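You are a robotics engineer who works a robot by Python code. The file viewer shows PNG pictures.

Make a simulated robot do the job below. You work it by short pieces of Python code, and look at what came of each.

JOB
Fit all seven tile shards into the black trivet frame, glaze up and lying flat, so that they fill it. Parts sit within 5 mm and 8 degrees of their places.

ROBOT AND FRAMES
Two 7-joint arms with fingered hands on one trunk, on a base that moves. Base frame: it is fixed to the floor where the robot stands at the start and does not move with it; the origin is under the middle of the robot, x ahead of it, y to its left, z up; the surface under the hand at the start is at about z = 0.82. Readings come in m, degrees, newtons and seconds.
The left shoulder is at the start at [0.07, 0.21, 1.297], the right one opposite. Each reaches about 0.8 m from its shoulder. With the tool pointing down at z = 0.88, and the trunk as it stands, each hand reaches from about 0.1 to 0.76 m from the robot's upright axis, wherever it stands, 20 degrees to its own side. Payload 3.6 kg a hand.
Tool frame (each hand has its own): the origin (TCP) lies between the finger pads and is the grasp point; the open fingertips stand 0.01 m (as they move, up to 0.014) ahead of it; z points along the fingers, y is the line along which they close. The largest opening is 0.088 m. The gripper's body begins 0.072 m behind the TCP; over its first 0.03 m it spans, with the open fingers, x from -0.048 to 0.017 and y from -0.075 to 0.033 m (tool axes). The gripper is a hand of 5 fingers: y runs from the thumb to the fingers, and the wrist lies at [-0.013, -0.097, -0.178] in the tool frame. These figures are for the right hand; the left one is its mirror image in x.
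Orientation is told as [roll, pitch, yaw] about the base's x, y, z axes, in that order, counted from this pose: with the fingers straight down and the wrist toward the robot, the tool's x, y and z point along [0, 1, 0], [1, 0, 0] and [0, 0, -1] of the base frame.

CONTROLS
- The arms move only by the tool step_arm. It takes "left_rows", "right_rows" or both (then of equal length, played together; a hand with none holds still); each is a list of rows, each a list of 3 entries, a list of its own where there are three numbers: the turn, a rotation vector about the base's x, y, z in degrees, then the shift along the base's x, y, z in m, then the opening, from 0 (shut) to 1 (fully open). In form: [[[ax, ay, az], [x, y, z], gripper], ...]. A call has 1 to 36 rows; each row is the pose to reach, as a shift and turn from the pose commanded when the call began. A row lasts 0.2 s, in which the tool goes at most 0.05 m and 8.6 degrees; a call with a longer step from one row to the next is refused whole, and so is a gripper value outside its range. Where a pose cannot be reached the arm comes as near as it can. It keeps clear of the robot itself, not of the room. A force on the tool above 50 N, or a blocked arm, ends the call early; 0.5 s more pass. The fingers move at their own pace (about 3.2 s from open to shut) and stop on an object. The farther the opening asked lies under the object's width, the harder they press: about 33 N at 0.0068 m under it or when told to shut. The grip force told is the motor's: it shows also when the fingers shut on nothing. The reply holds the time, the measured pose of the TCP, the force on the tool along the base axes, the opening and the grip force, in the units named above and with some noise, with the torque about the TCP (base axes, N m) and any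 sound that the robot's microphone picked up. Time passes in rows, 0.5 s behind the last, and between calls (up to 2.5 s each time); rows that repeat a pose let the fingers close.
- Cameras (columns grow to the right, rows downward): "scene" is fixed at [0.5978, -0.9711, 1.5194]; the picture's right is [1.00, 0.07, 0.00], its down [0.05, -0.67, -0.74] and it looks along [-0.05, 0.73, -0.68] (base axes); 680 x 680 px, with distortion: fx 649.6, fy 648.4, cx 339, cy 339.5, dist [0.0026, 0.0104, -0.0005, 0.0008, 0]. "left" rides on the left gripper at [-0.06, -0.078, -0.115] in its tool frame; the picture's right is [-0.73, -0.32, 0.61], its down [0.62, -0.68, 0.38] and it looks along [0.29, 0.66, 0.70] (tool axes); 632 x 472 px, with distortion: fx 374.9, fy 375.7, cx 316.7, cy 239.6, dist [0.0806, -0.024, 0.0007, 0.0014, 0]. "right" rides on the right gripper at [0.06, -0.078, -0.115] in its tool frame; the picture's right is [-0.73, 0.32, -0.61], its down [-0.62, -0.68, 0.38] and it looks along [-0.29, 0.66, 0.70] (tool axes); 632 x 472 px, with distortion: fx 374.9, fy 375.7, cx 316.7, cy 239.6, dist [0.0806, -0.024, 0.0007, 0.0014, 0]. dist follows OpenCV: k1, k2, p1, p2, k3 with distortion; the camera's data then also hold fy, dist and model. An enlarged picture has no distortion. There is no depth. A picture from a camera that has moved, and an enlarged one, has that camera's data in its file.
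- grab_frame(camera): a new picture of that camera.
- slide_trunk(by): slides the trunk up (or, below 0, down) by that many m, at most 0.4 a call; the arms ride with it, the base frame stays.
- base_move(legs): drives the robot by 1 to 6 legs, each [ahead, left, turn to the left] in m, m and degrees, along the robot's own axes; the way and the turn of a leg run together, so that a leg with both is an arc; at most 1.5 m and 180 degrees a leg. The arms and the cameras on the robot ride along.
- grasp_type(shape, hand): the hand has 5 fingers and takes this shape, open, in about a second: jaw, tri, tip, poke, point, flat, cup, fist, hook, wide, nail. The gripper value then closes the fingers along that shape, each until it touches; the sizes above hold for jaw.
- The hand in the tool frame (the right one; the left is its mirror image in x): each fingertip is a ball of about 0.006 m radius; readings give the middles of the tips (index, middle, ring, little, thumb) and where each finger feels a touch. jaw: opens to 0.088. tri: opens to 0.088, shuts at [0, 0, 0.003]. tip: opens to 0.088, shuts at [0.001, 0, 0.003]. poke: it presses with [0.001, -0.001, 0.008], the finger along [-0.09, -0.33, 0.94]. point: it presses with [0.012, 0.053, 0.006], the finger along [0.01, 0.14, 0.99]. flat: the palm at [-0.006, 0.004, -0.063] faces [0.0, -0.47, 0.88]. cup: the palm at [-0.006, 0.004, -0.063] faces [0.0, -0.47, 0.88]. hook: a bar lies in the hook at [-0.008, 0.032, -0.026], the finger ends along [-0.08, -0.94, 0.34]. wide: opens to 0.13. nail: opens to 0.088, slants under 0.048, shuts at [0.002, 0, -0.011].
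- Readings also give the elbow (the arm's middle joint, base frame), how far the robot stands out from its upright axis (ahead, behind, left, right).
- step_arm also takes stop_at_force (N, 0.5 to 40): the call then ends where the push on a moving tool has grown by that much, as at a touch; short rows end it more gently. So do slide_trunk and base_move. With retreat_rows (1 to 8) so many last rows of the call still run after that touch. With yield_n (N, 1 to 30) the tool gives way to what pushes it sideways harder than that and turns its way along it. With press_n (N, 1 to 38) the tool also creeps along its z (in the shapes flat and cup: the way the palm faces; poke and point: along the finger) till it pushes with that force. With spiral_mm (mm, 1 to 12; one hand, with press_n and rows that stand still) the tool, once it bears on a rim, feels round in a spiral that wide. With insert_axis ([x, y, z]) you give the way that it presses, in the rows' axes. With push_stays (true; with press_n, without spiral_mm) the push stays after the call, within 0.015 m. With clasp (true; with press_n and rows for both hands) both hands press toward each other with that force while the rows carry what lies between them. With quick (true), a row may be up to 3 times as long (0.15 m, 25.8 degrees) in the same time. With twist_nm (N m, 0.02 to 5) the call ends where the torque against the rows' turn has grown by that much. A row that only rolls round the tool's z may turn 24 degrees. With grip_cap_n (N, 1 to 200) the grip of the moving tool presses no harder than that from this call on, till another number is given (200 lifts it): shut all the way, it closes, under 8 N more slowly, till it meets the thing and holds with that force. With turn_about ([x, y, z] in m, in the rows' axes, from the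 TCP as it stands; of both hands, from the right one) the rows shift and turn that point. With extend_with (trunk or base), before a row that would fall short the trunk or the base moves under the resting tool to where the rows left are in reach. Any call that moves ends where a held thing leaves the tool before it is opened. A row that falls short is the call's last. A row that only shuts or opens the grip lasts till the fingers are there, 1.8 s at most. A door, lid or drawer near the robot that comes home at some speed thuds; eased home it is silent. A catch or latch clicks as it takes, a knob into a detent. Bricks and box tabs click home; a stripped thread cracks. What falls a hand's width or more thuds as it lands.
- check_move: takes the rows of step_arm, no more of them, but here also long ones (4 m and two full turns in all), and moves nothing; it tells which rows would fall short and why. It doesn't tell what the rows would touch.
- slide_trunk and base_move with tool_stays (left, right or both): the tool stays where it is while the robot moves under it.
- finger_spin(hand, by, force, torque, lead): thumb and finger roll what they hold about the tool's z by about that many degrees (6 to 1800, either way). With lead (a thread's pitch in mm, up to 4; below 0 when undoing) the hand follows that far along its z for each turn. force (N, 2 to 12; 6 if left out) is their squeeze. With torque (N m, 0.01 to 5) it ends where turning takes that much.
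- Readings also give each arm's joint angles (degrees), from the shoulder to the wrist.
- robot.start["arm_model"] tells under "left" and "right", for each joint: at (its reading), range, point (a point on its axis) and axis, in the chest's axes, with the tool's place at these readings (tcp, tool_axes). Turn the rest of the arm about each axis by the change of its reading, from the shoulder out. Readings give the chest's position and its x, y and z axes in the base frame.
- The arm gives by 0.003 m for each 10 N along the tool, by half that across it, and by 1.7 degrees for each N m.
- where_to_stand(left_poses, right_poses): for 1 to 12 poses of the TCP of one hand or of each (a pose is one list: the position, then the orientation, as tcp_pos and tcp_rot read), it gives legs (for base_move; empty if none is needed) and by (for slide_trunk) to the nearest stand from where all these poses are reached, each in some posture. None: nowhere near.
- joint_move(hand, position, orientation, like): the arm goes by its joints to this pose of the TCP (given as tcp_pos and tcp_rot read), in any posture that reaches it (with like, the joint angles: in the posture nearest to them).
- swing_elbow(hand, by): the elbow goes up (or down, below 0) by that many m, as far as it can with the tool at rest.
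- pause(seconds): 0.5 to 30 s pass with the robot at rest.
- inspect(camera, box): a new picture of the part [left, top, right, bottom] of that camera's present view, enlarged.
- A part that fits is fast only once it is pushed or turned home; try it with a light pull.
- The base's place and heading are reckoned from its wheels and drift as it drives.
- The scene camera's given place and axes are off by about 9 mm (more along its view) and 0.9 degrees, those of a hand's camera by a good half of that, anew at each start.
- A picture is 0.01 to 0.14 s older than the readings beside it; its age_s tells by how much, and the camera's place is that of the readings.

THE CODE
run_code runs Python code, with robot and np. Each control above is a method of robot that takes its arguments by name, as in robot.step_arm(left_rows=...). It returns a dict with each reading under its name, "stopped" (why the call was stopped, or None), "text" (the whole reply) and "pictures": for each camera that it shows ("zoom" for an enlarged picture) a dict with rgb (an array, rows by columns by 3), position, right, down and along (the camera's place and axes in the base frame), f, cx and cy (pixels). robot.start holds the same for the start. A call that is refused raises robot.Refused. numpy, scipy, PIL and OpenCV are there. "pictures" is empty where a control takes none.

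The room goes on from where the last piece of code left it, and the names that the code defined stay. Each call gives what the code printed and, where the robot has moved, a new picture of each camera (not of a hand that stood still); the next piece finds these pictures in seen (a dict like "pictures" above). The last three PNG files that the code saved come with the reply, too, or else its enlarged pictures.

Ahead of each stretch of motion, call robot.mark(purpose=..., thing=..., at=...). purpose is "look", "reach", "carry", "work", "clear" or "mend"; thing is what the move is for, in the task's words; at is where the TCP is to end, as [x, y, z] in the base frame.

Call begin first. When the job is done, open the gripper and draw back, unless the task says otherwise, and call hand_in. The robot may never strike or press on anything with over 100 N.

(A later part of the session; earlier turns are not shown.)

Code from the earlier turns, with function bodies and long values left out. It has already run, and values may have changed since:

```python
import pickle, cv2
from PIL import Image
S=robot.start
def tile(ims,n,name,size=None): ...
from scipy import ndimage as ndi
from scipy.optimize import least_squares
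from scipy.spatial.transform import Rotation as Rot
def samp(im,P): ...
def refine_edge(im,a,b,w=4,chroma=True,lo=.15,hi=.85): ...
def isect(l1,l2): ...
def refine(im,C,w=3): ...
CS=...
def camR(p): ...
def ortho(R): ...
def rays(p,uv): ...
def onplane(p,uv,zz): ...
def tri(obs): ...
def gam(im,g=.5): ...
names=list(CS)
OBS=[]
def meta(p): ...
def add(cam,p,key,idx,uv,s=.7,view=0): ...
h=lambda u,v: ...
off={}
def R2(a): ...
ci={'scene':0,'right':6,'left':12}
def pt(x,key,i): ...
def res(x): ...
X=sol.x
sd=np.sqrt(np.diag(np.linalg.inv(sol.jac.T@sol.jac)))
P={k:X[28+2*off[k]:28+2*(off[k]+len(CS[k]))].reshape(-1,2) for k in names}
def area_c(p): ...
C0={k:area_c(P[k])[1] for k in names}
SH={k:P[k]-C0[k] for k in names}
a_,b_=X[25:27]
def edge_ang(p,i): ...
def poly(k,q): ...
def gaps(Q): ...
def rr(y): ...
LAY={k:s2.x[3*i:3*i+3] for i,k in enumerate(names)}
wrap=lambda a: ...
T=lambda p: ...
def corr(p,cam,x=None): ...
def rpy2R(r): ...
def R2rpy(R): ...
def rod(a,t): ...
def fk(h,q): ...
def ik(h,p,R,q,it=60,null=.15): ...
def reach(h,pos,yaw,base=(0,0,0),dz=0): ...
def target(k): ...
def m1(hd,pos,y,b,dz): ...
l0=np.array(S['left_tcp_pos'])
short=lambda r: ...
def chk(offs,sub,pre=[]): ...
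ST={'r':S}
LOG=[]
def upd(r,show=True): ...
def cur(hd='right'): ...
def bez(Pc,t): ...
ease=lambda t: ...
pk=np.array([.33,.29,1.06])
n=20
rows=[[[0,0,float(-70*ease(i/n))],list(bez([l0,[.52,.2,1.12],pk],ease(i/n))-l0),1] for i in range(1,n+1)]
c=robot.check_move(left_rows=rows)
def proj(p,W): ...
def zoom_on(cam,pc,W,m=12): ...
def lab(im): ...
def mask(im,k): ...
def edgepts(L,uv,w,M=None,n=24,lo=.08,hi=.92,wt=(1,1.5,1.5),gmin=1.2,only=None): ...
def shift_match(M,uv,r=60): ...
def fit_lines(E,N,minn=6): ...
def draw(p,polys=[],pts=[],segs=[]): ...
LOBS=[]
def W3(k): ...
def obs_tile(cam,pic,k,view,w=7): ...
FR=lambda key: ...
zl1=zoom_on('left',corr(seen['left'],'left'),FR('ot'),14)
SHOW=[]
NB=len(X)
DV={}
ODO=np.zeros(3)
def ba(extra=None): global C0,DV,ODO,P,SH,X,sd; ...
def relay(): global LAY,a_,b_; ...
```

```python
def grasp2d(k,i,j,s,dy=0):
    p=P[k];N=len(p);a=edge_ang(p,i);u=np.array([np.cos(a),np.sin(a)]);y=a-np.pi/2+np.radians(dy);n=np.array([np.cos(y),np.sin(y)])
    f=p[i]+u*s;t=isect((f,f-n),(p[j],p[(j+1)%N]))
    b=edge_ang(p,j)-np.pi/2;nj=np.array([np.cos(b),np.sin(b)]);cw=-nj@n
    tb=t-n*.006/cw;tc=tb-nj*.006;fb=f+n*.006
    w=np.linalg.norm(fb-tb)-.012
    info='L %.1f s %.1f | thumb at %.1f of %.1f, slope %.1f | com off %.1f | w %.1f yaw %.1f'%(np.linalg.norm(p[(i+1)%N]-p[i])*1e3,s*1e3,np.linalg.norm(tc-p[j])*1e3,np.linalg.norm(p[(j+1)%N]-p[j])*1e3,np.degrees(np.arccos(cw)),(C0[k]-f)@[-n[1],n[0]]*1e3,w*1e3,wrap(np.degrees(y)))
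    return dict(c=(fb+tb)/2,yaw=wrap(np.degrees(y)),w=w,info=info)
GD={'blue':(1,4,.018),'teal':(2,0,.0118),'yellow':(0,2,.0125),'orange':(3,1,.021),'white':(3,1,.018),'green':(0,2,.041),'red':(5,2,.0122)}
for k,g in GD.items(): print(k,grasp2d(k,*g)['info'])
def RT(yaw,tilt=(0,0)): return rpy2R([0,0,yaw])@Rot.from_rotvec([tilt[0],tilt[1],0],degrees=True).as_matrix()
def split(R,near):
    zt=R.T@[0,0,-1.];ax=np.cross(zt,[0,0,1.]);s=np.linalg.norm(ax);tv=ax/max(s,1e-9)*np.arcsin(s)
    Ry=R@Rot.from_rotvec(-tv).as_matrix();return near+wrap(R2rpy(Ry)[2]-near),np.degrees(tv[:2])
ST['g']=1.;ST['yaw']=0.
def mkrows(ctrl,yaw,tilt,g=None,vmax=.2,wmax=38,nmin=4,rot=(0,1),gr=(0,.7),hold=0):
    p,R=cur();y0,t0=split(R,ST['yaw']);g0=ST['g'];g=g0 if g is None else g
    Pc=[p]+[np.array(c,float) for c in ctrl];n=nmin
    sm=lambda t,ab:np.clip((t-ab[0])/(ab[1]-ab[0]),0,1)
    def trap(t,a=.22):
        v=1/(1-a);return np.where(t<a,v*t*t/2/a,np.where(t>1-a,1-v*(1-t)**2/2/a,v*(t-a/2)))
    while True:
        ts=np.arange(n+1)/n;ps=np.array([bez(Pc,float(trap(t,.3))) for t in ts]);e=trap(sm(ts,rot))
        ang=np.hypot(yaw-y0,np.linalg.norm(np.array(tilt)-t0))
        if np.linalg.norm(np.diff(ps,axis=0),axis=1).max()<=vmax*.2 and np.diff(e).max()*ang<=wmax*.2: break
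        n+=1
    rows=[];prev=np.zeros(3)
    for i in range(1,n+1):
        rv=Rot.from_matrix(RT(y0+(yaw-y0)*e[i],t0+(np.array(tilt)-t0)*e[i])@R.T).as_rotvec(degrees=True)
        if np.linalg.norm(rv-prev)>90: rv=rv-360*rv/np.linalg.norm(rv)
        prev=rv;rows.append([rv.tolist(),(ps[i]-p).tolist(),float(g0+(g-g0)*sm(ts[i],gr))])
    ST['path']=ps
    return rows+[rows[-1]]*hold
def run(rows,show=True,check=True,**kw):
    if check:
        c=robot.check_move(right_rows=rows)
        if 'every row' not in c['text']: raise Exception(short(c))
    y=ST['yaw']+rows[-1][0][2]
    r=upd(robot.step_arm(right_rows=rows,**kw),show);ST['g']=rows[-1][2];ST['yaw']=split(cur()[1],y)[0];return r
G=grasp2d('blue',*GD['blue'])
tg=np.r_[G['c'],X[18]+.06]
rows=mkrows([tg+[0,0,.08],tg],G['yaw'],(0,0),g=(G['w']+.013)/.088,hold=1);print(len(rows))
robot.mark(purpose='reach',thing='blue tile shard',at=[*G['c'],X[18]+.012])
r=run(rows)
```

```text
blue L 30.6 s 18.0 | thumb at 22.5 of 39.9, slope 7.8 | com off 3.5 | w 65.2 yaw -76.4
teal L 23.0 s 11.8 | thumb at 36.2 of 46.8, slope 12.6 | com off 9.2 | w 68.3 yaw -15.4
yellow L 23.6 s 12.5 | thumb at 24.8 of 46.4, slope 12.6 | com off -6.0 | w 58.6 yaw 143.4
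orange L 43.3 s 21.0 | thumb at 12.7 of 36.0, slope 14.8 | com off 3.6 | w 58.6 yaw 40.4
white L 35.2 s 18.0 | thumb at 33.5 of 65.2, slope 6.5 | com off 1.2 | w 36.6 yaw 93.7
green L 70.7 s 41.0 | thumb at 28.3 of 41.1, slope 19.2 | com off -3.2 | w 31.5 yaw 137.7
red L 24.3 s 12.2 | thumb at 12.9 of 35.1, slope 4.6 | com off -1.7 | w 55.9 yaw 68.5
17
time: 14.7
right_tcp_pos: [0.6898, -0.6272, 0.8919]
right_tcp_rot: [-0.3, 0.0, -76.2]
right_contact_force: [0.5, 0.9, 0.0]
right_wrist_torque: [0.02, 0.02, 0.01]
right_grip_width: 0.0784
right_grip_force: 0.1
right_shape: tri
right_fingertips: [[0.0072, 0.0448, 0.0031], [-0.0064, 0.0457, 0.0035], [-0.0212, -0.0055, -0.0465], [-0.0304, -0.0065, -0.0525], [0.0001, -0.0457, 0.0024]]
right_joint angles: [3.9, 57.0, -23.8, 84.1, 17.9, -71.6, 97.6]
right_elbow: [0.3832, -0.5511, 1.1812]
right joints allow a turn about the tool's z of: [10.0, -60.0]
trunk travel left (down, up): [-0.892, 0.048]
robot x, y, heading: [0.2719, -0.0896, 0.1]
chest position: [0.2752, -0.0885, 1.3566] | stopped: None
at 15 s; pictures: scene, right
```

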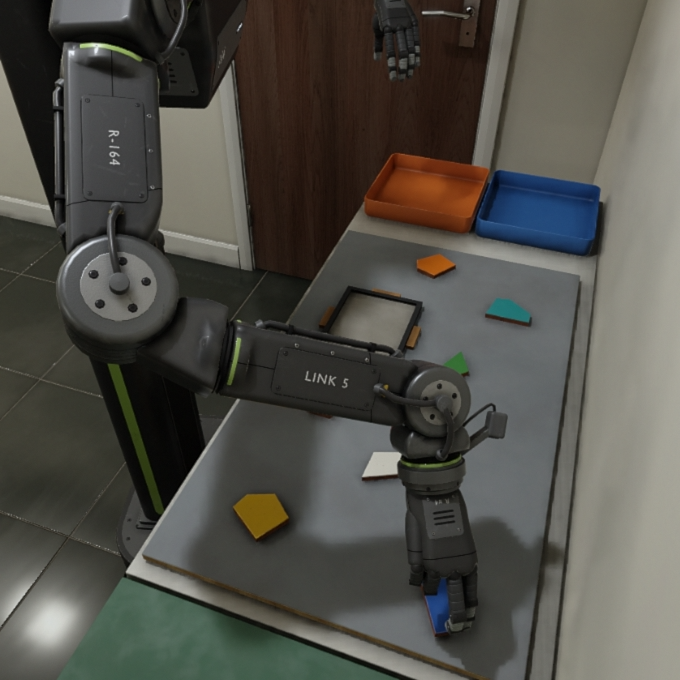

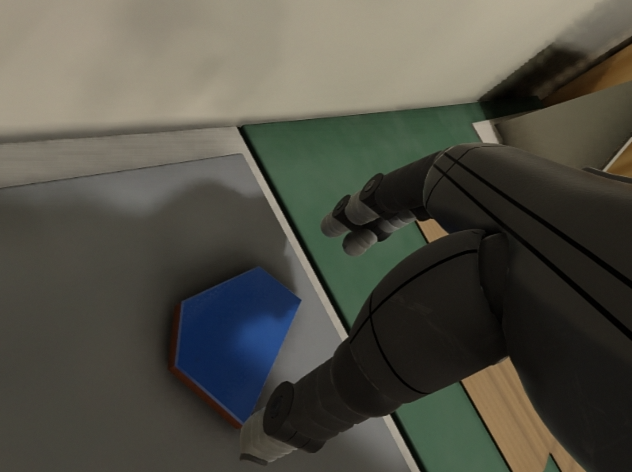

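```python
PIC=dict(seen)
zb=obs_tile('right',seen['right'],'blue',2,w=8)
ba()
def tipsW(r=None):
    r=r or ST['r'];return np.array(r['right_tcp_pos'])+np.array(r['right_fingertips'])[[0,1,4]]@rpy2R(r['right_tcp_rot']).T
def drawtips(zz,cam,Tw,g=.55):
    pc=corr(zz,cam);im=gam(zz['rgb'],g).copy()
    for t in Tw:
        d=t-pc['position'];d/=np.linalg.norm(d);e1=np.cross(d,[0,0,1]);e1/=np.linalg.norm(e1);e2=np.cross(d,e1);a=np.linspace(0,6.283,40)
        cv2.polylines(im,[np.int32(proj(pc,t+.006*(np.outer(np.cos(a),e1)+np.outer(np.sin(a),e2)))*16)],True,(0,255,0),1,cv2.LINE_AA,4)
    return im
Tw=tipsW()
z1=zoom_on('right',corr(seen['right'],'right'),Tw[:2],35);z2=zoom_on('right',corr(seen['right'],'right'),Tw[2:],50)
z3=zoom_on('scene',corr(seen['scene'],'scene'),Tw,20)
tile(SHOW+[drawtips(z1,'right',Tw),drawtips(z2,'right',Tw),drawtips(z3,'scene',Tw)],2,'a.png');SHOW=[]
p,R=cur();print(R.T@(seen['right']['position']-p),R.T@camR(seen['right']))
```

```text
right blue shift [ 0 15] edges [0, 1, 2, 3, 4]
rms 0.69 5.6 odo [ 0.0022 -0.0012  0.0009]
scene [ 0.0043 -0.0091 -0.0021] [ 0.4844  0.138  -0.1576] [0.0018 0.0023 0.0024]
right [-0.0014  0.0013  0.0039] [ 0.0719 -0.0068  0.087 ] [0.002  0.0016 0.0022]
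left [ 0.0021  0.0002 -0.0039] [0.1395 0.2332 0.2588] [0.0021 0.0019 0.0023]
[ 0.8362  0.0084  0.0112  0.0054  0.5968 -0.1729 -0.2713  0.0577  0.0758  0.008 ] -15.544340372047698
[0.0028 0.0001 0.0001 0.0002 0.0014 0.0015 0.002  0.0001 0.0002 0.0001]
('left', 0) [ 0.  -0.1  0.4] [-0.02 -0.05 -0.02]
('left', 1) [-0.2  0.2 -0.3] [ 0.08  0.01 -0.06]
('right', 0) [ 0.1  0.  -0.1] [ 0.01 -0.02  0.03]
('right', 1) [-0.2 -0.2 -0.5] [ 0.03  0.07 -0.04]
('right', 2) [ 0.1 -0.1  0.3] [-0.07 -0.    0.  ]
[ 0.059  -0.0788 -0.115 ] [[-0.7264 -0.6237 -0.2889]
 [ 0.3224 -0.6802  0.6582]
 [-0.6072  0.3849  0.6951]]
at 15 s; pictures: a.png
```

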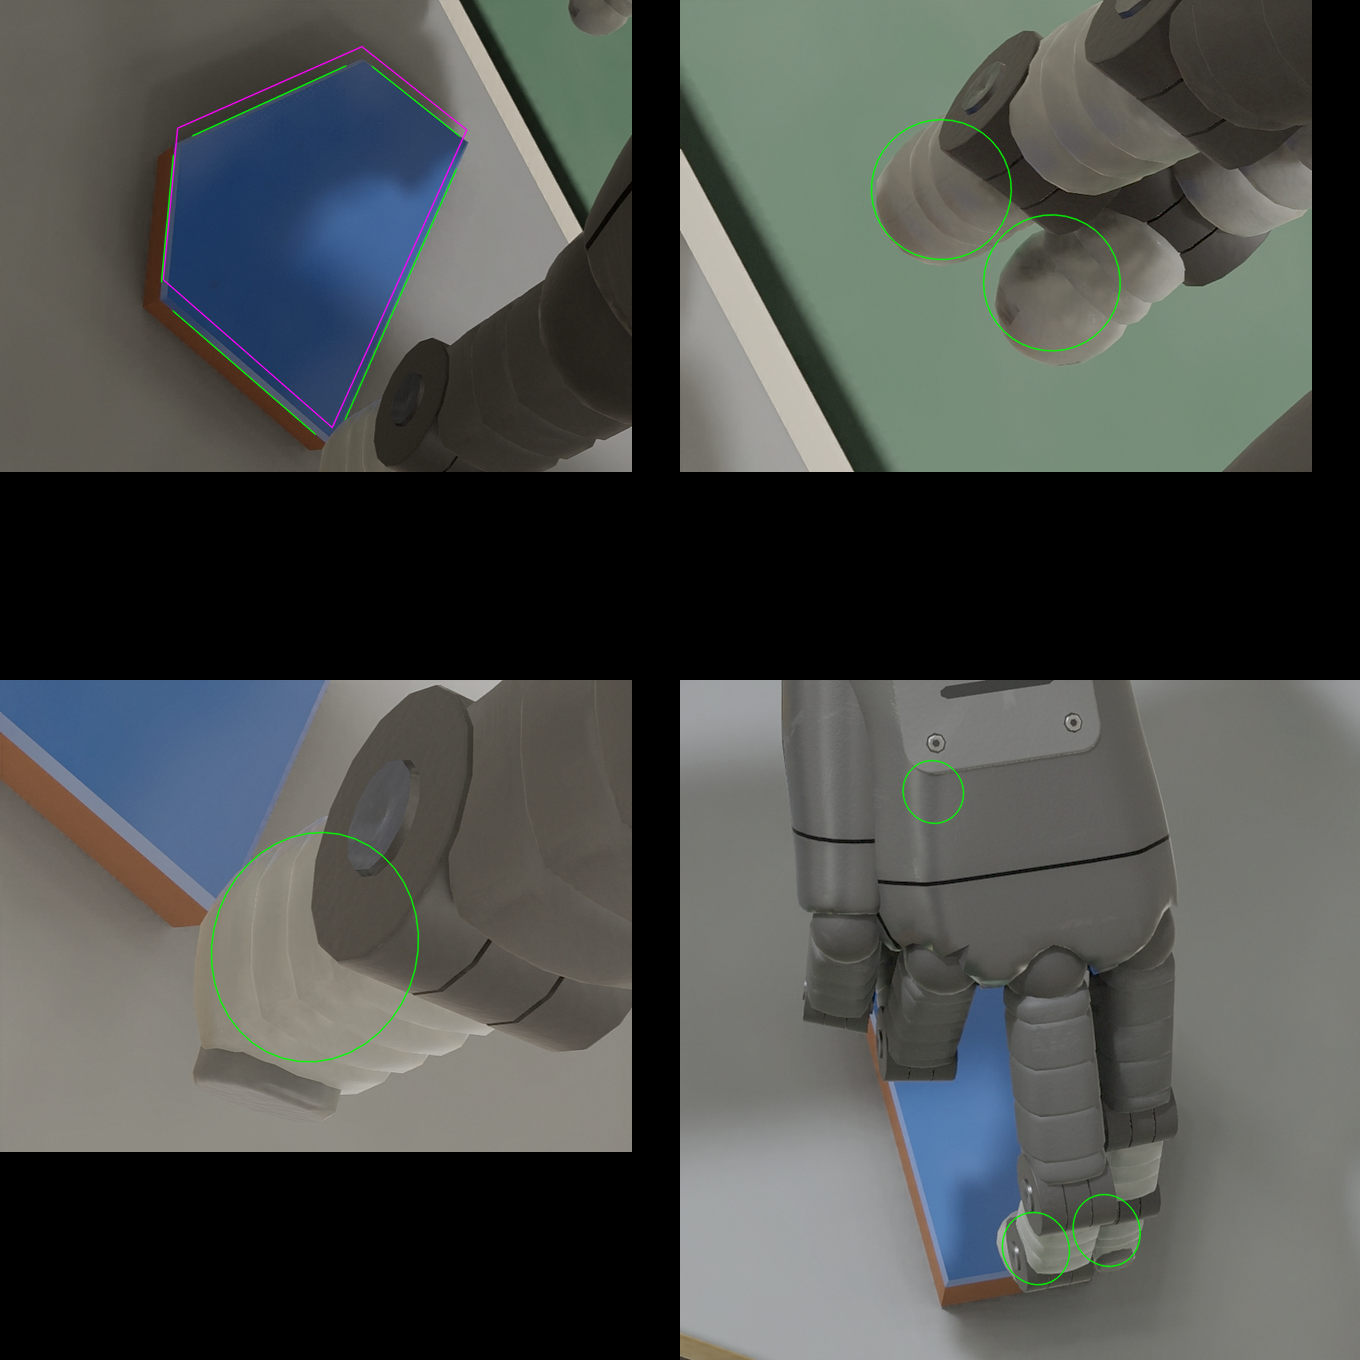

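```python
CT=[]
def logct(r):
    if 'right' in r.get('pictures',{}):
        p=np.array(r['right_tcp_pos']);R=rpy2R(r['right_tcp_rot']);c=r['pictures']['right'];CT.append((R.T@(c['position']-p),R.T@camR(c)))
logct(S);logct(r);print(r['pictures'].keys())
G=grasp2d('blue',*GD['blue']);print(G)
p,R=cur();rv=Rot.from_matrix(RT(G['yaw'])@R.T).as_rotvec(degrees=True)
zs=[.888,.883,.878,.873,.868,.863,.859,.856,.8535,.8515]+list(np.arange(.850,.8395,-.001))
rows=[[(rv*min(1,(i+1)/4)).tolist(),[*((G['c']-p[:2])*min(1,(i+1)/4)),zz-p[2]],ST['g']] for i,zz in enumerate(zs)]
robot.mark(purpose='reach',thing='blue tile shard',at=[*G['c'],.846])
r=run(rows,stop_at_force=2.5);logct(r)
```

```text
dict_keys([])
{'c': array([ 0.6929, -0.6262]), 'yaw': np.float64(-76.39416987313813), 'w': np.float64(0.06465773559263753), 'info': 'L 30.3 s 18.0 | thumb at 22.1 of 39.6, slope 7.7 | com off 3.4 | w 64.7 yaw -76.4'}
time: 19.2
right_tcp_pos: [0.6939, -0.627, 0.8441]
right_tcp_rot: [0.0, -0.2, -76.6]
right_contact_force: [-0.1, 0.1, 1.8]
right_wrist_torque: [-0.05, -0.04, 0.01]
right_grip_width: 0.0779
right_grip_force: 0.1
right_shape: tri
right_fingertips: [[0.0072, 0.0448, 0.0031], [-0.0064, 0.0457, 0.0035], [-0.0212, -0.0055, -0.0465], [-0.0304, -0.0065, -0.0525], [0.0001, -0.0457, 0.0024]]
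right_touch: [-, [-0.0091, 0.0462, 0.0099], -, -, -]
right_joint angles: [7.0, 50.2, -26.3, 73.4, 12.8, -65.5, 97.4]
right_elbow: [0.4002, -0.5275, 1.1566]
right joints allow a turn about the tool's z of: [70.0, -60.0]
trunk travel left (down, up): [-0.892, 0.048]
robot x, y, heading: [0.2719, -0.0896, 0.1]
chest position: [0.2751, -0.0882, 1.3566]
stopped in row 20 (right hand): the force on the tool changed by as much as was asked; the commanded pose now lies on the row's line, as far along as the tool got | stopped: stopped in row 20 (right hand): the force on the tool changed by as much as was asked; the commanded pose now lies on the row's line, as far along as the tool got
at 19 s; pictures: scene, right
```

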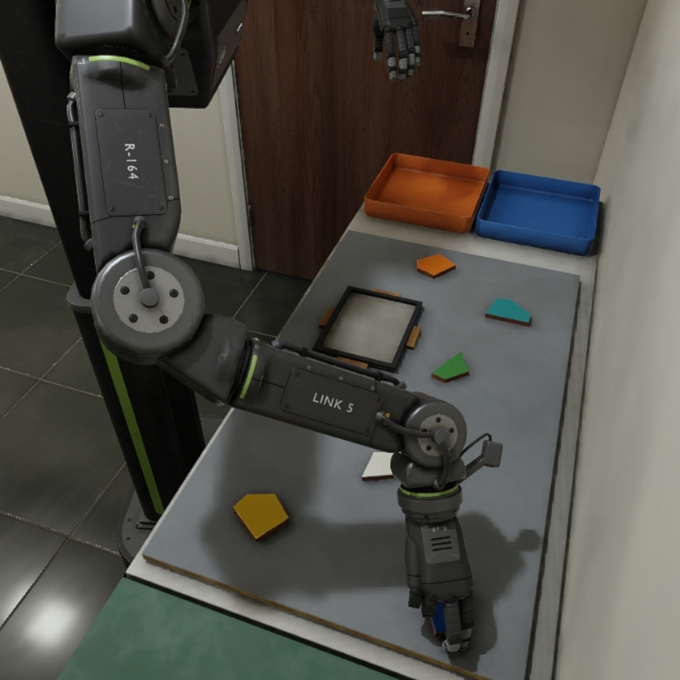

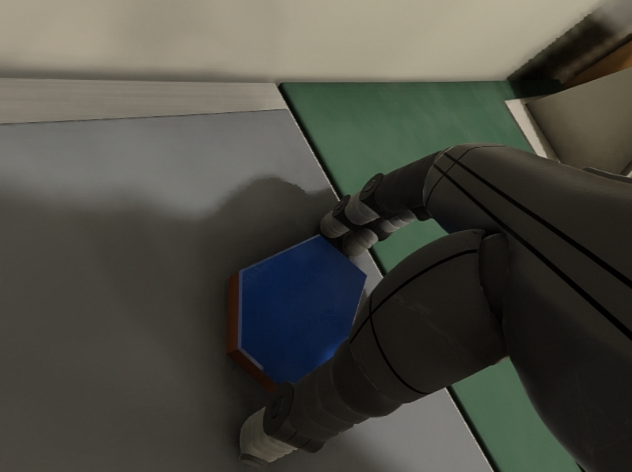

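```python
def logct(rd,c):
    p=np.array(rd['right_tcp_pos']);R=rpy2R(rd['right_tcp_rot']);CT.append((R.T@(c['position']-p),R.T@camR(c)))
logct(LOG[-2],PIC['right']);logct(LOG[-1],seen['right'])
for c in CT: print(c[0],c[1].T.ravel())
zb=obs_tile('right',seen['right'],'blue',3,w=8)
EX=lambda x:[(x[18]-.8342)/.0006]
ba(EX);relay()
Tw=tipsW();print(Tw,grasp2d('blue',*GD['blue']))
z1=zoom_on('right',corr(seen['right'],'right'),Tw[:2],35)
z3=zoom_on('scene',corr(seen['scene'],'scene'),Tw,20)
tile(SHOW+[drawtips(z1,'right',Tw),drawtips(z3,'scene',Tw)],2,'a.png');SHOW=[]
```

```text
[ 0.0597 -0.0777 -0.1158] [-0.7264  0.3246 -0.6058 -0.6241 -0.6807  0.3837 -0.2879  0.6568  0.697 ]
[ 0.059  -0.0788 -0.115 ] [-0.7264  0.3224 -0.6072 -0.6237 -0.6802  0.3849 -0.2889  0.6582  0.6951]
[ 0.0603 -0.0788 -0.116 ] [-0.7266  0.3224 -0.6068 -0.6224 -0.6828  0.3825 -0.2909  0.6556  0.6968]
right blue shift [-5 -4] edges [0, 1, 2, 3]
rms 0.76 5.9 odo [ 0.0021 -0.001   0.0004]
scene [ 0.0046 -0.0075 -0.0018] [ 0.4869  0.1273 -0.1704] [0.0016 0.0013 0.0018]
right [-0.0017  0.0019  0.0053] [ 0.0867 -0.063   0.0448] [0.0012 0.0013 0.0012]
left [ 0.003   0.0008 -0.0028] [0.1246 0.2226 0.2364] [0.0016 0.0016 0.0016]
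[ 0.8343  0.0084  0.0112  0.0054  0.597  -0.1731 -0.271   0.0578  0.0759  0.008 ] -15.526101222447197
[0.0006 0.0001 0.0001 0.0002 0.0014 0.0014 0.002  0.0001 0.0002 0.0001]
('left', 0) [ 0.1 -0.1  0.4] [-0.02 -0.06 -0.  ]
('left', 1) [-0.2  0.3 -0.4] [ 0.08  0.01 -0.07]
('right', 0) [ 0.   0.1 -0.2] [-0.   -0.05  0.03]
('right', 1) [-0.2 -0.2 -0.5] [ 0.03  0.07 -0.07]
('right', 2) [ 0.8 -0.1  0. ] [-0.07 -0.05 -0.02]
('right', 3) [-0.7 -0.1  0.3] [0.04 0.04 0.08]
free gaps [1.5208 0.3711] 0.3918045491761407
used gaps [1.0542 0.7379] 0.3957593365170394
[[ 0.7113 -0.6689  0.8412]
 [ 0.6983 -0.673   0.8408]
 [ 0.6834 -0.5825  0.8415]] {'c': array([ 0.6933, -0.6268]), 'yaw': np.float64(-76.35191206366748), 'w': np.float64(0.06472172481919913), 'info': 'L 30.3 s 18.0 | thumb at 22.1 of 39.6, slope 7.8 | com off 3.4 | w 64.7 yaw -76.4'}
at 19 s; pictures: a.png
```

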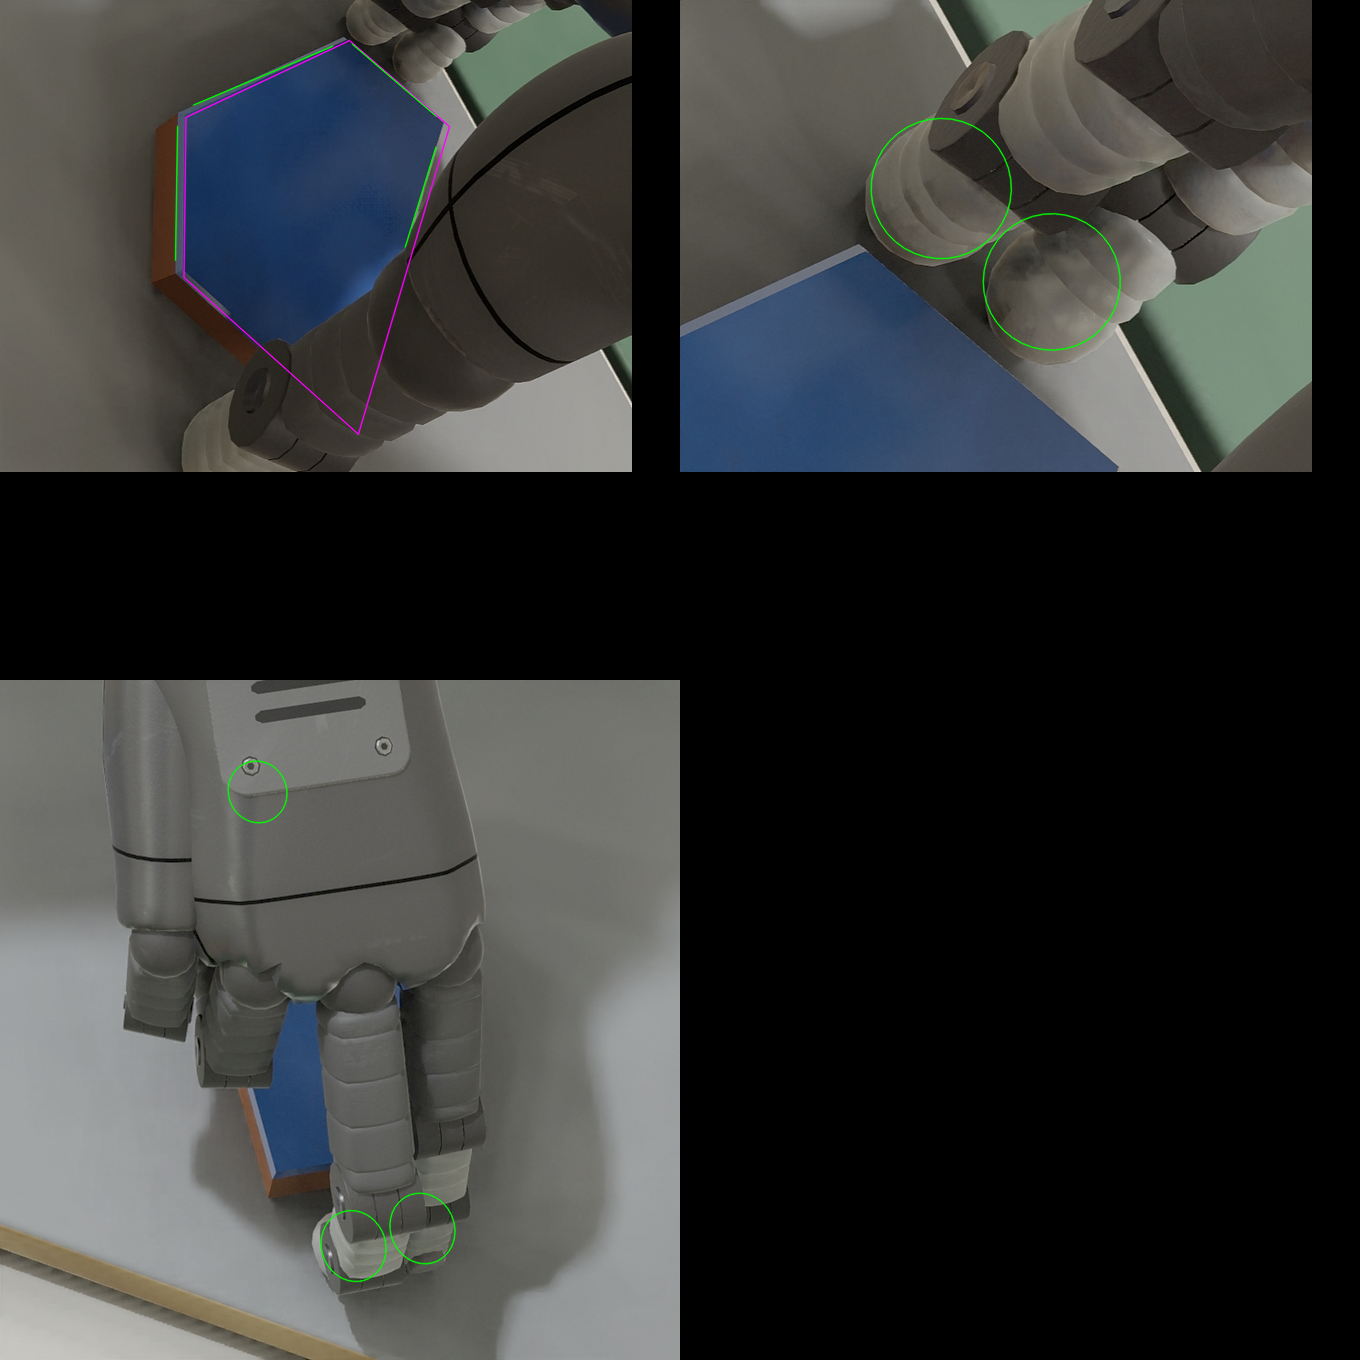

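```python
p,R=cur();d=(R[:,0]*-.0012+[0,0,.0015]).tolist()
r=run([[[0,0,0],d,ST['g']],[[0,0,0],d,0],[[0,0,0],d,0]],check=False,grip_cap_n=8)
def grab(c): return robot.grab_frame(camera=c)['pictures'][c]
pr=grab('right');logct(r,pr)
Tw=tipsW();print(Tw)
z1=zoom_on('right',corr(pr,'right'),Tw[:2],35)
z3=zoom_on('scene',corr(grab('scene'),'scene'),Tw,20)
tile([drawtips(z1,'right',Tw),drawtips(z3,'scene',Tw)],2,'a.png');SHOW=[]
```

```text
time: 21.4
right_tcp_pos: [0.6923, -0.6268, 0.8458]
right_tcp_rot: [0.0, -0.1, -76.6]
right_contact_force: [-0.4, -0.2, -0.3]
right_mean force: [-0.33, 0.21, 0.42]
right_wrist_torque: [-0.02, -0.02, -0.02]
right_grip_width: 0.0605
right_grip_force: 7.4
right_shape: tri
right_fingertips: [[0.0071, 0.0343, 0.0022], [-0.0067, 0.0348, 0.0028], [-0.0212, -0.0072, -0.0518], [-0.0298, -0.0072, -0.0574], [0.0004, -0.0385, 0.0039]]
right_touch: [[0.0076, 0.031, 0.0034], [-0.0077, 0.0314, 0.002], -, -, [-0.0002, -0.0325, 0.0033]]
right_joint angles: [6.6, 50.6, -26.0, 74.1, 13.2, -65.7, 97.4]
right_elbow: [0.3948, -0.5279, 1.1566]
right joints allow a turn about the tool's z of: [70.0, -60.0]
trunk travel left (down, up): [-0.892, 0.048]
robot x, y, heading: [0.2719, -0.0896, 0.1]
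chest position: [0.2753, -0.0885, 1.3566] | stopped: None
[[ 0.7072 -0.6585  0.8437]
 [ 0.6938 -0.6622  0.8431]
 [ 0.6838 -0.5893  0.8418]]
at 21 s; pictures: scene, right, a.png
```

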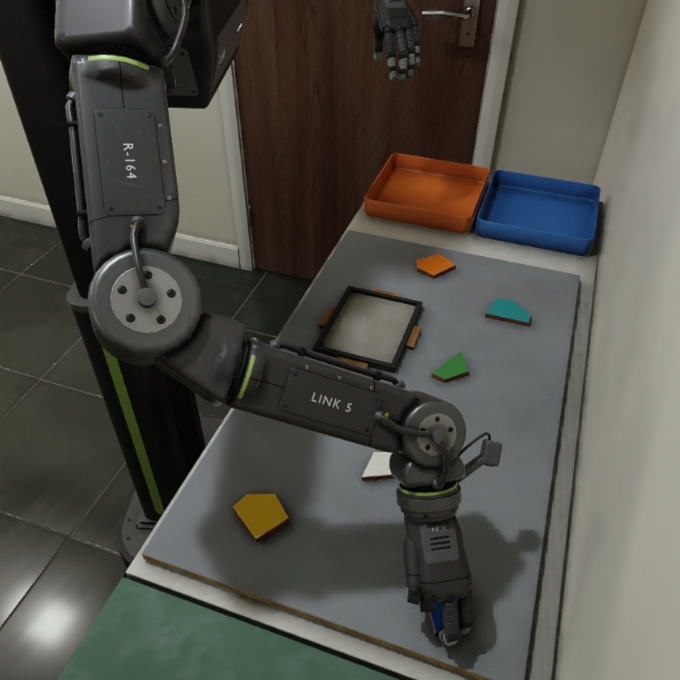

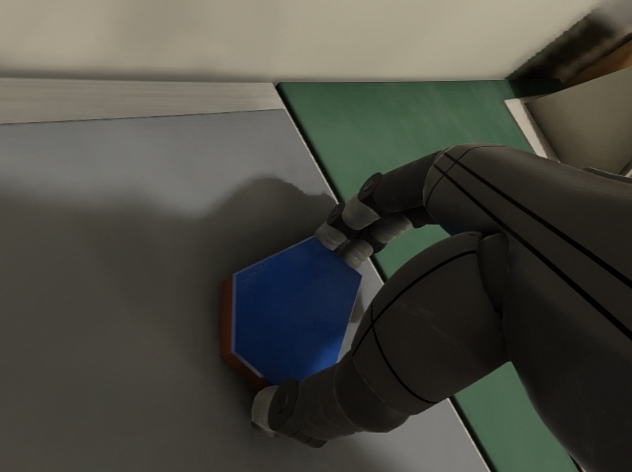

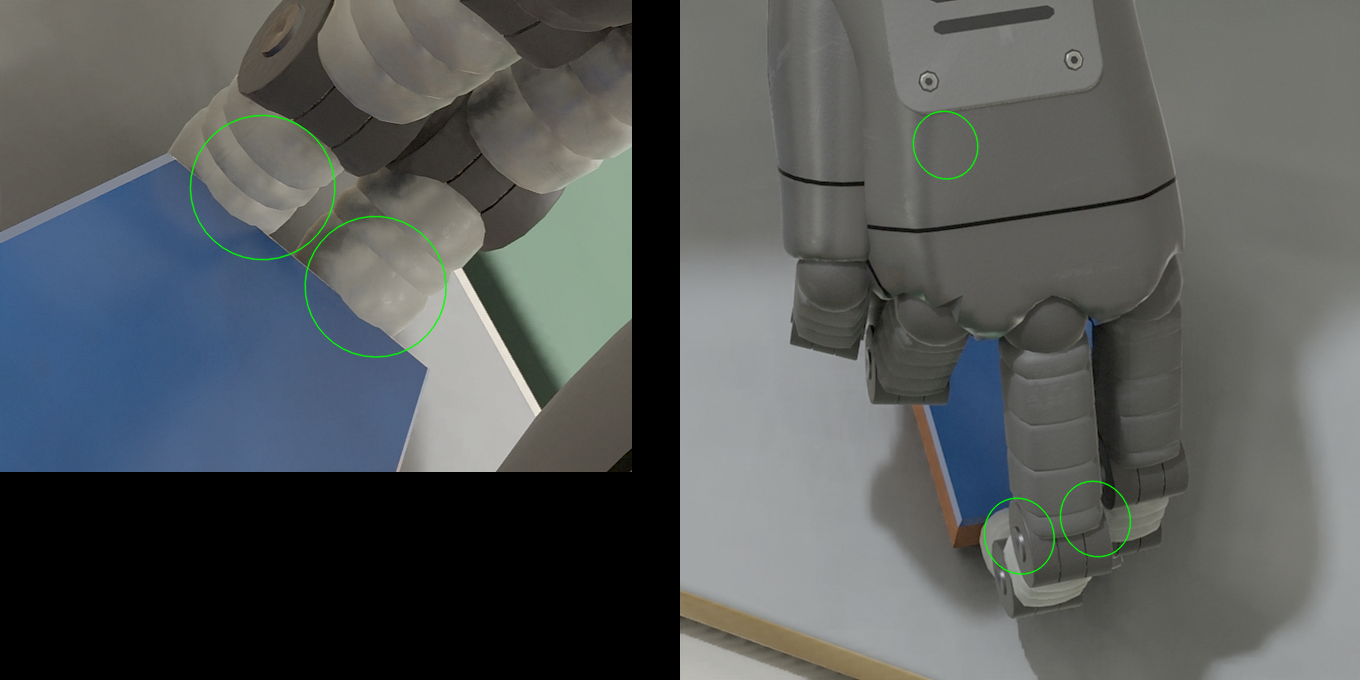

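```python
za=robot.inspect(camera='right',box=[290,195,396,274])['pictures']['zoom']
zt=robot.inspect(camera='right',box=[210,340,370,460])['pictures']['zoom']
def rewarp(src,dst):
    s=dst['f']/src['f'];return cv2.warpAffine(src['rgb'],np.array([[s,0,dst['cx']-s*src['cx']],[0,s,dst['cy']-s*src['cy']]]),dst['rgb'].shape[1::-1],flags=cv2.INTER_CUBIC)
zs_=robot.inspect(camera='scene',box=[415,590,485,660])['pictures']['zoom']
tile([gam(rewarp(zb,za),.5),gam(za['rgb'],.5),gam(zt['rgb'],.5),gam(zs_['rgb'],.5)],2,'a.png')
```

```text
at 21 s; pictures: a.png
```

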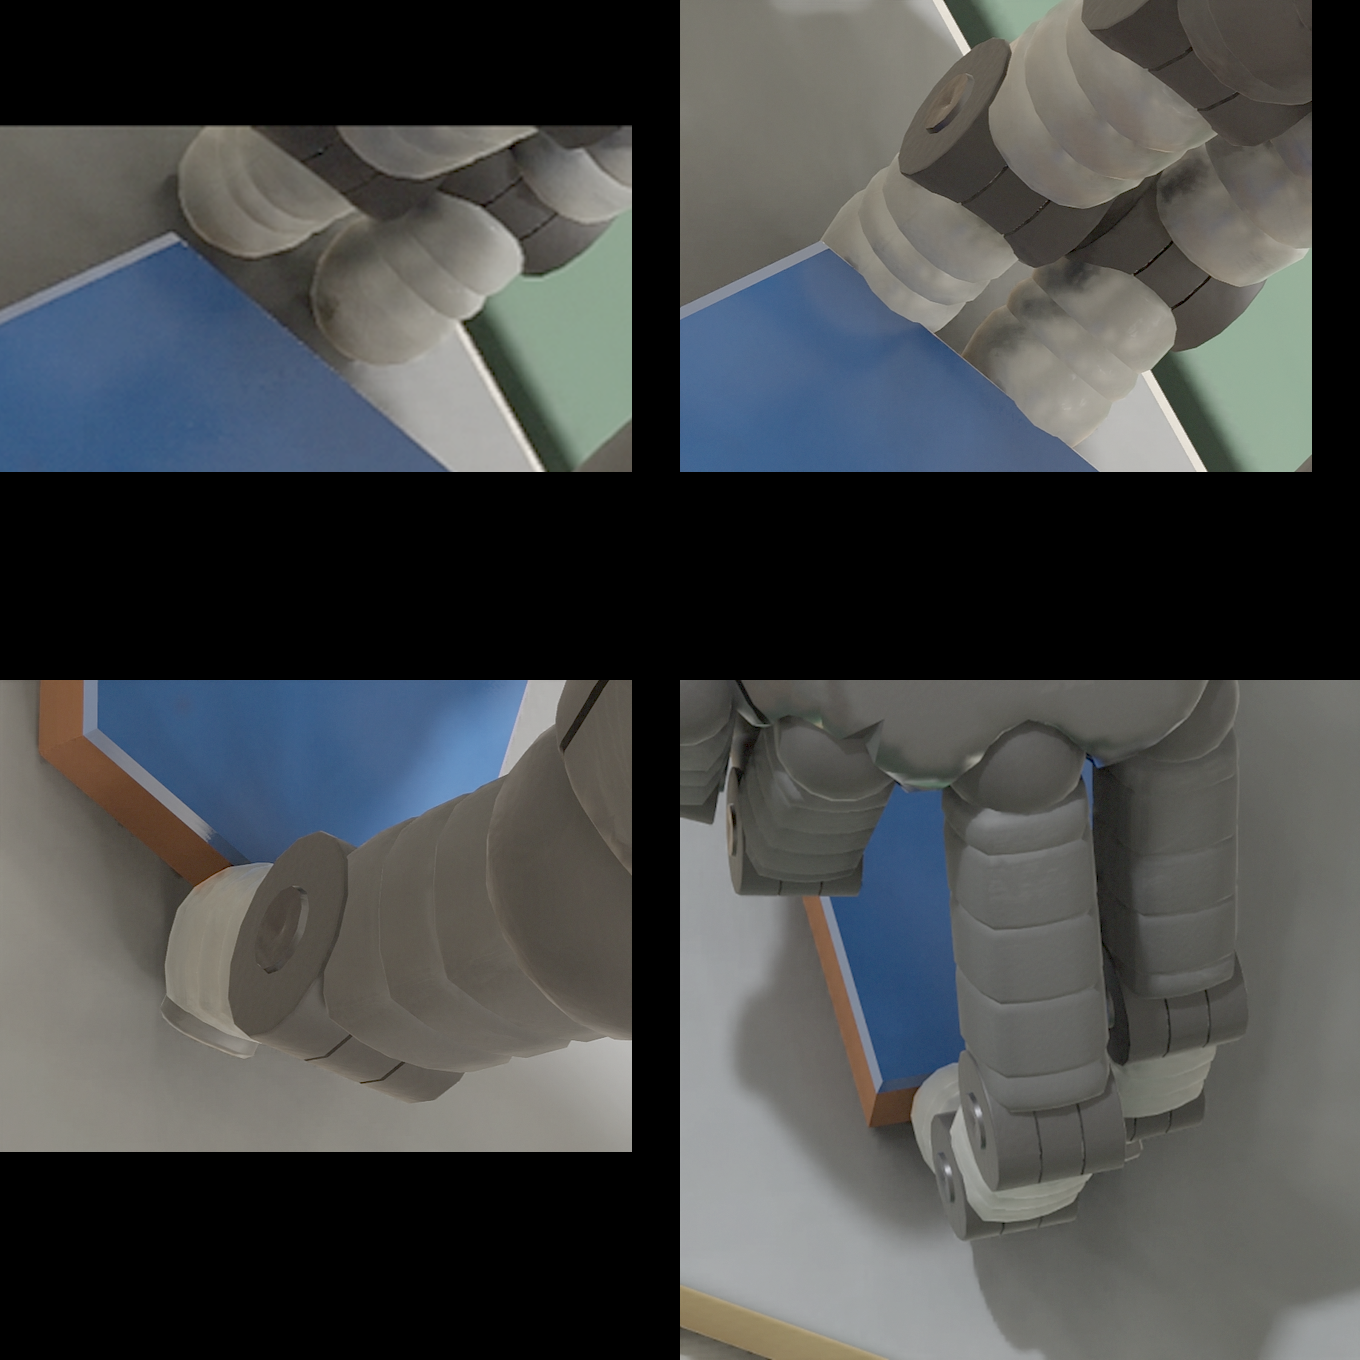

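```python
def sh3(k): return np.c_[SH[k],np.zeros(len(SH[k]))]
def posed(k,T): return sh3(k)@T[1].T+T[0]
def fit_pose(k,views,T0,prior=(.01,.01,.01,.1,.1,.2),ws=(14,6,3),show=True,useM=True,skip={}):
    # views: corrected pictures without distortion; T=(centre of glaze edge plane, R)
    Ls=[lab(v['rgb']) for v in views];Ms=[mask(v['rgb'],k) if useM else None for v in views];d=np.zeros(6);N=len(SH[k])
    mk=lambda d:(T0[0]+d[:3],cv2.Rodrigues(d[3:])[0]@T0[1])
    for w in ws:
        Es=[[e for e in edgepts(L,proj(v,posed(k,mk(d))),w,M) if e[0] not in skip.get(n,())] for n,(v,L,M) in enumerate(zip(views,Ls,Ms))]
        Ds=[(np.array([e[0] for e in E]),rays(v,[e[1] for e in E]),ortho(camR(v)),v) for E,v in zip(Es,views) if E]
        def f(d):
            W=posed(k,mk(d));r=[]
            for I,ry,Rc,v in Ds:
                q=(W-v['position'])@Rc;l=np.cross(q,np.roll(q,-1,0));l/=np.hypot(l[:,0],l[:,1])[:,None];r.append((l[I]*ry).sum(1)*v['f'])
            return np.concatenate(r)
        c=max(.6,w/5)
        rob=lambda r:np.sign(r)*c*np.sqrt(np.log1p((r/c)**2))
        s=least_squares(lambda d:np.r_[rob(f(d))/2.,d/np.array(prior)],d,x_scale=[.001]*3+[.02]*3);d=s.x
    e=f(d);T=mk(d);sg=np.sqrt(np.diag(np.linalg.inv(s.jac.T@s.jac)))
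    print(k,'inl %d/%d'%((abs(e)<1.2).sum(),len(e)),'med %.2f'%np.median(abs(e)),'d mm',(d[:3]*1e3).round(2),'deg',np.degrees(d[3:]).round(2),'sd',(sg[:3]*1e3).round(2),np.degrees(sg[3:]).round(2))
    if show:
        for v,E in zip(views,Es): SHOW.append(draw(v,[proj(v,posed(k,T))],[q for _,q in E]))
    return T
FLAT=(.01,.01,1e-5,1e-4,1e-4,.2)
def zoomc(cam,pc,W,m=14):
    zz=dict(zoom_on(cam,pc,W,m))
    for a in ('position','right','down','along'): zz[a]=pc[a]
    return zz
def to_cam(pc,T): R=ortho(camR(pc));return (R.T@(T[0]-pc['position']),R.T@T[1])
def from_cam(pc,T): R=ortho(camR(pc));return (R@T[0]+pc['position'],R@T[1])
home=lambda k:(np.r_[C0[k],X[18]+X[19]],np.eye(3))
pc=corr(pr,'right');zz=zoomc('right',pc,posed('blue',home('blue')),20)
T=fit_pose('blue',[zz],home('blue'));IH0=to_cam(pc,T)
robot.mark(purpose='carry',thing='blue tile shard',at=[*target('blue')[0],.856])
r=run([[[0,0,0],[0,0,z_],0] for z_ in (.001,.003,.006,.009,.011)],check=False)
pr=grab('right');logct(r,pr);pc=corr(pr,'right');T=from_cam(pc,IH0);zz=zoomc('right',pc,posed('blue',T),20)
T=fit_pose('blue',[zz],T);IH=to_cam(pc,T)
tile(SHOW,2,'a.png');SHOW=[]
```

```text
blue inl 86/100 med 0.37 d mm [ 1.33 -0.83 -2.61] deg [-0.23  3.34  0.16] sd [0.13 0.41 0.56] [0.48 0.52 0.38]
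time: 22.9
right_tcp_pos: [0.6939, -0.6259, 0.858]
right_tcp_rot: [0.1, -0.1, -76.6]
right_contact_force: [0.1, 0.0, -0.4]
right_wrist_torque: [0.03, 0.0, 0.01]
right_grip_width: 0.0596
right_grip_force: 7.6
right_shape: tri
right_fingertips: [[0.008, 0.0351, 0.0033], [-0.0067, 0.0348, 0.0028], [-0.0205, -0.004, -0.0548], [-0.0303, -0.0056, -0.0584], [-0.0003, -0.0384, 0.0019]]
right_touch: [[0.008, 0.0309, 0.0032], [-0.0068, 0.0312, 0.0031], -, -, [0.0, -0.0336, 0.0027]]
right_joint angles: [6.0, 51.8, -25.3, 76.5, 14.0, -67.4, 97.3]
right_elbow: [0.393, -0.5327, 1.1618]
right joints allow a turn about the tool's z of: [20.0, -60.0]
trunk travel left (down, up): [-0.892, 0.048]
robot x, y, heading: [0.2719, -0.0896, 0.1]
chest position: [0.2753, -0.0885, 1.3566] | stopped: None
blue inl 82/90 med 0.09 d mm [0.17 2.42 2.2 ] deg [-0.29 -1.84  0.92] sd [0.12 0.34 0.48] [0.39 0.45 0.31]
at 23 s; pictures: scene, right, a.png
```

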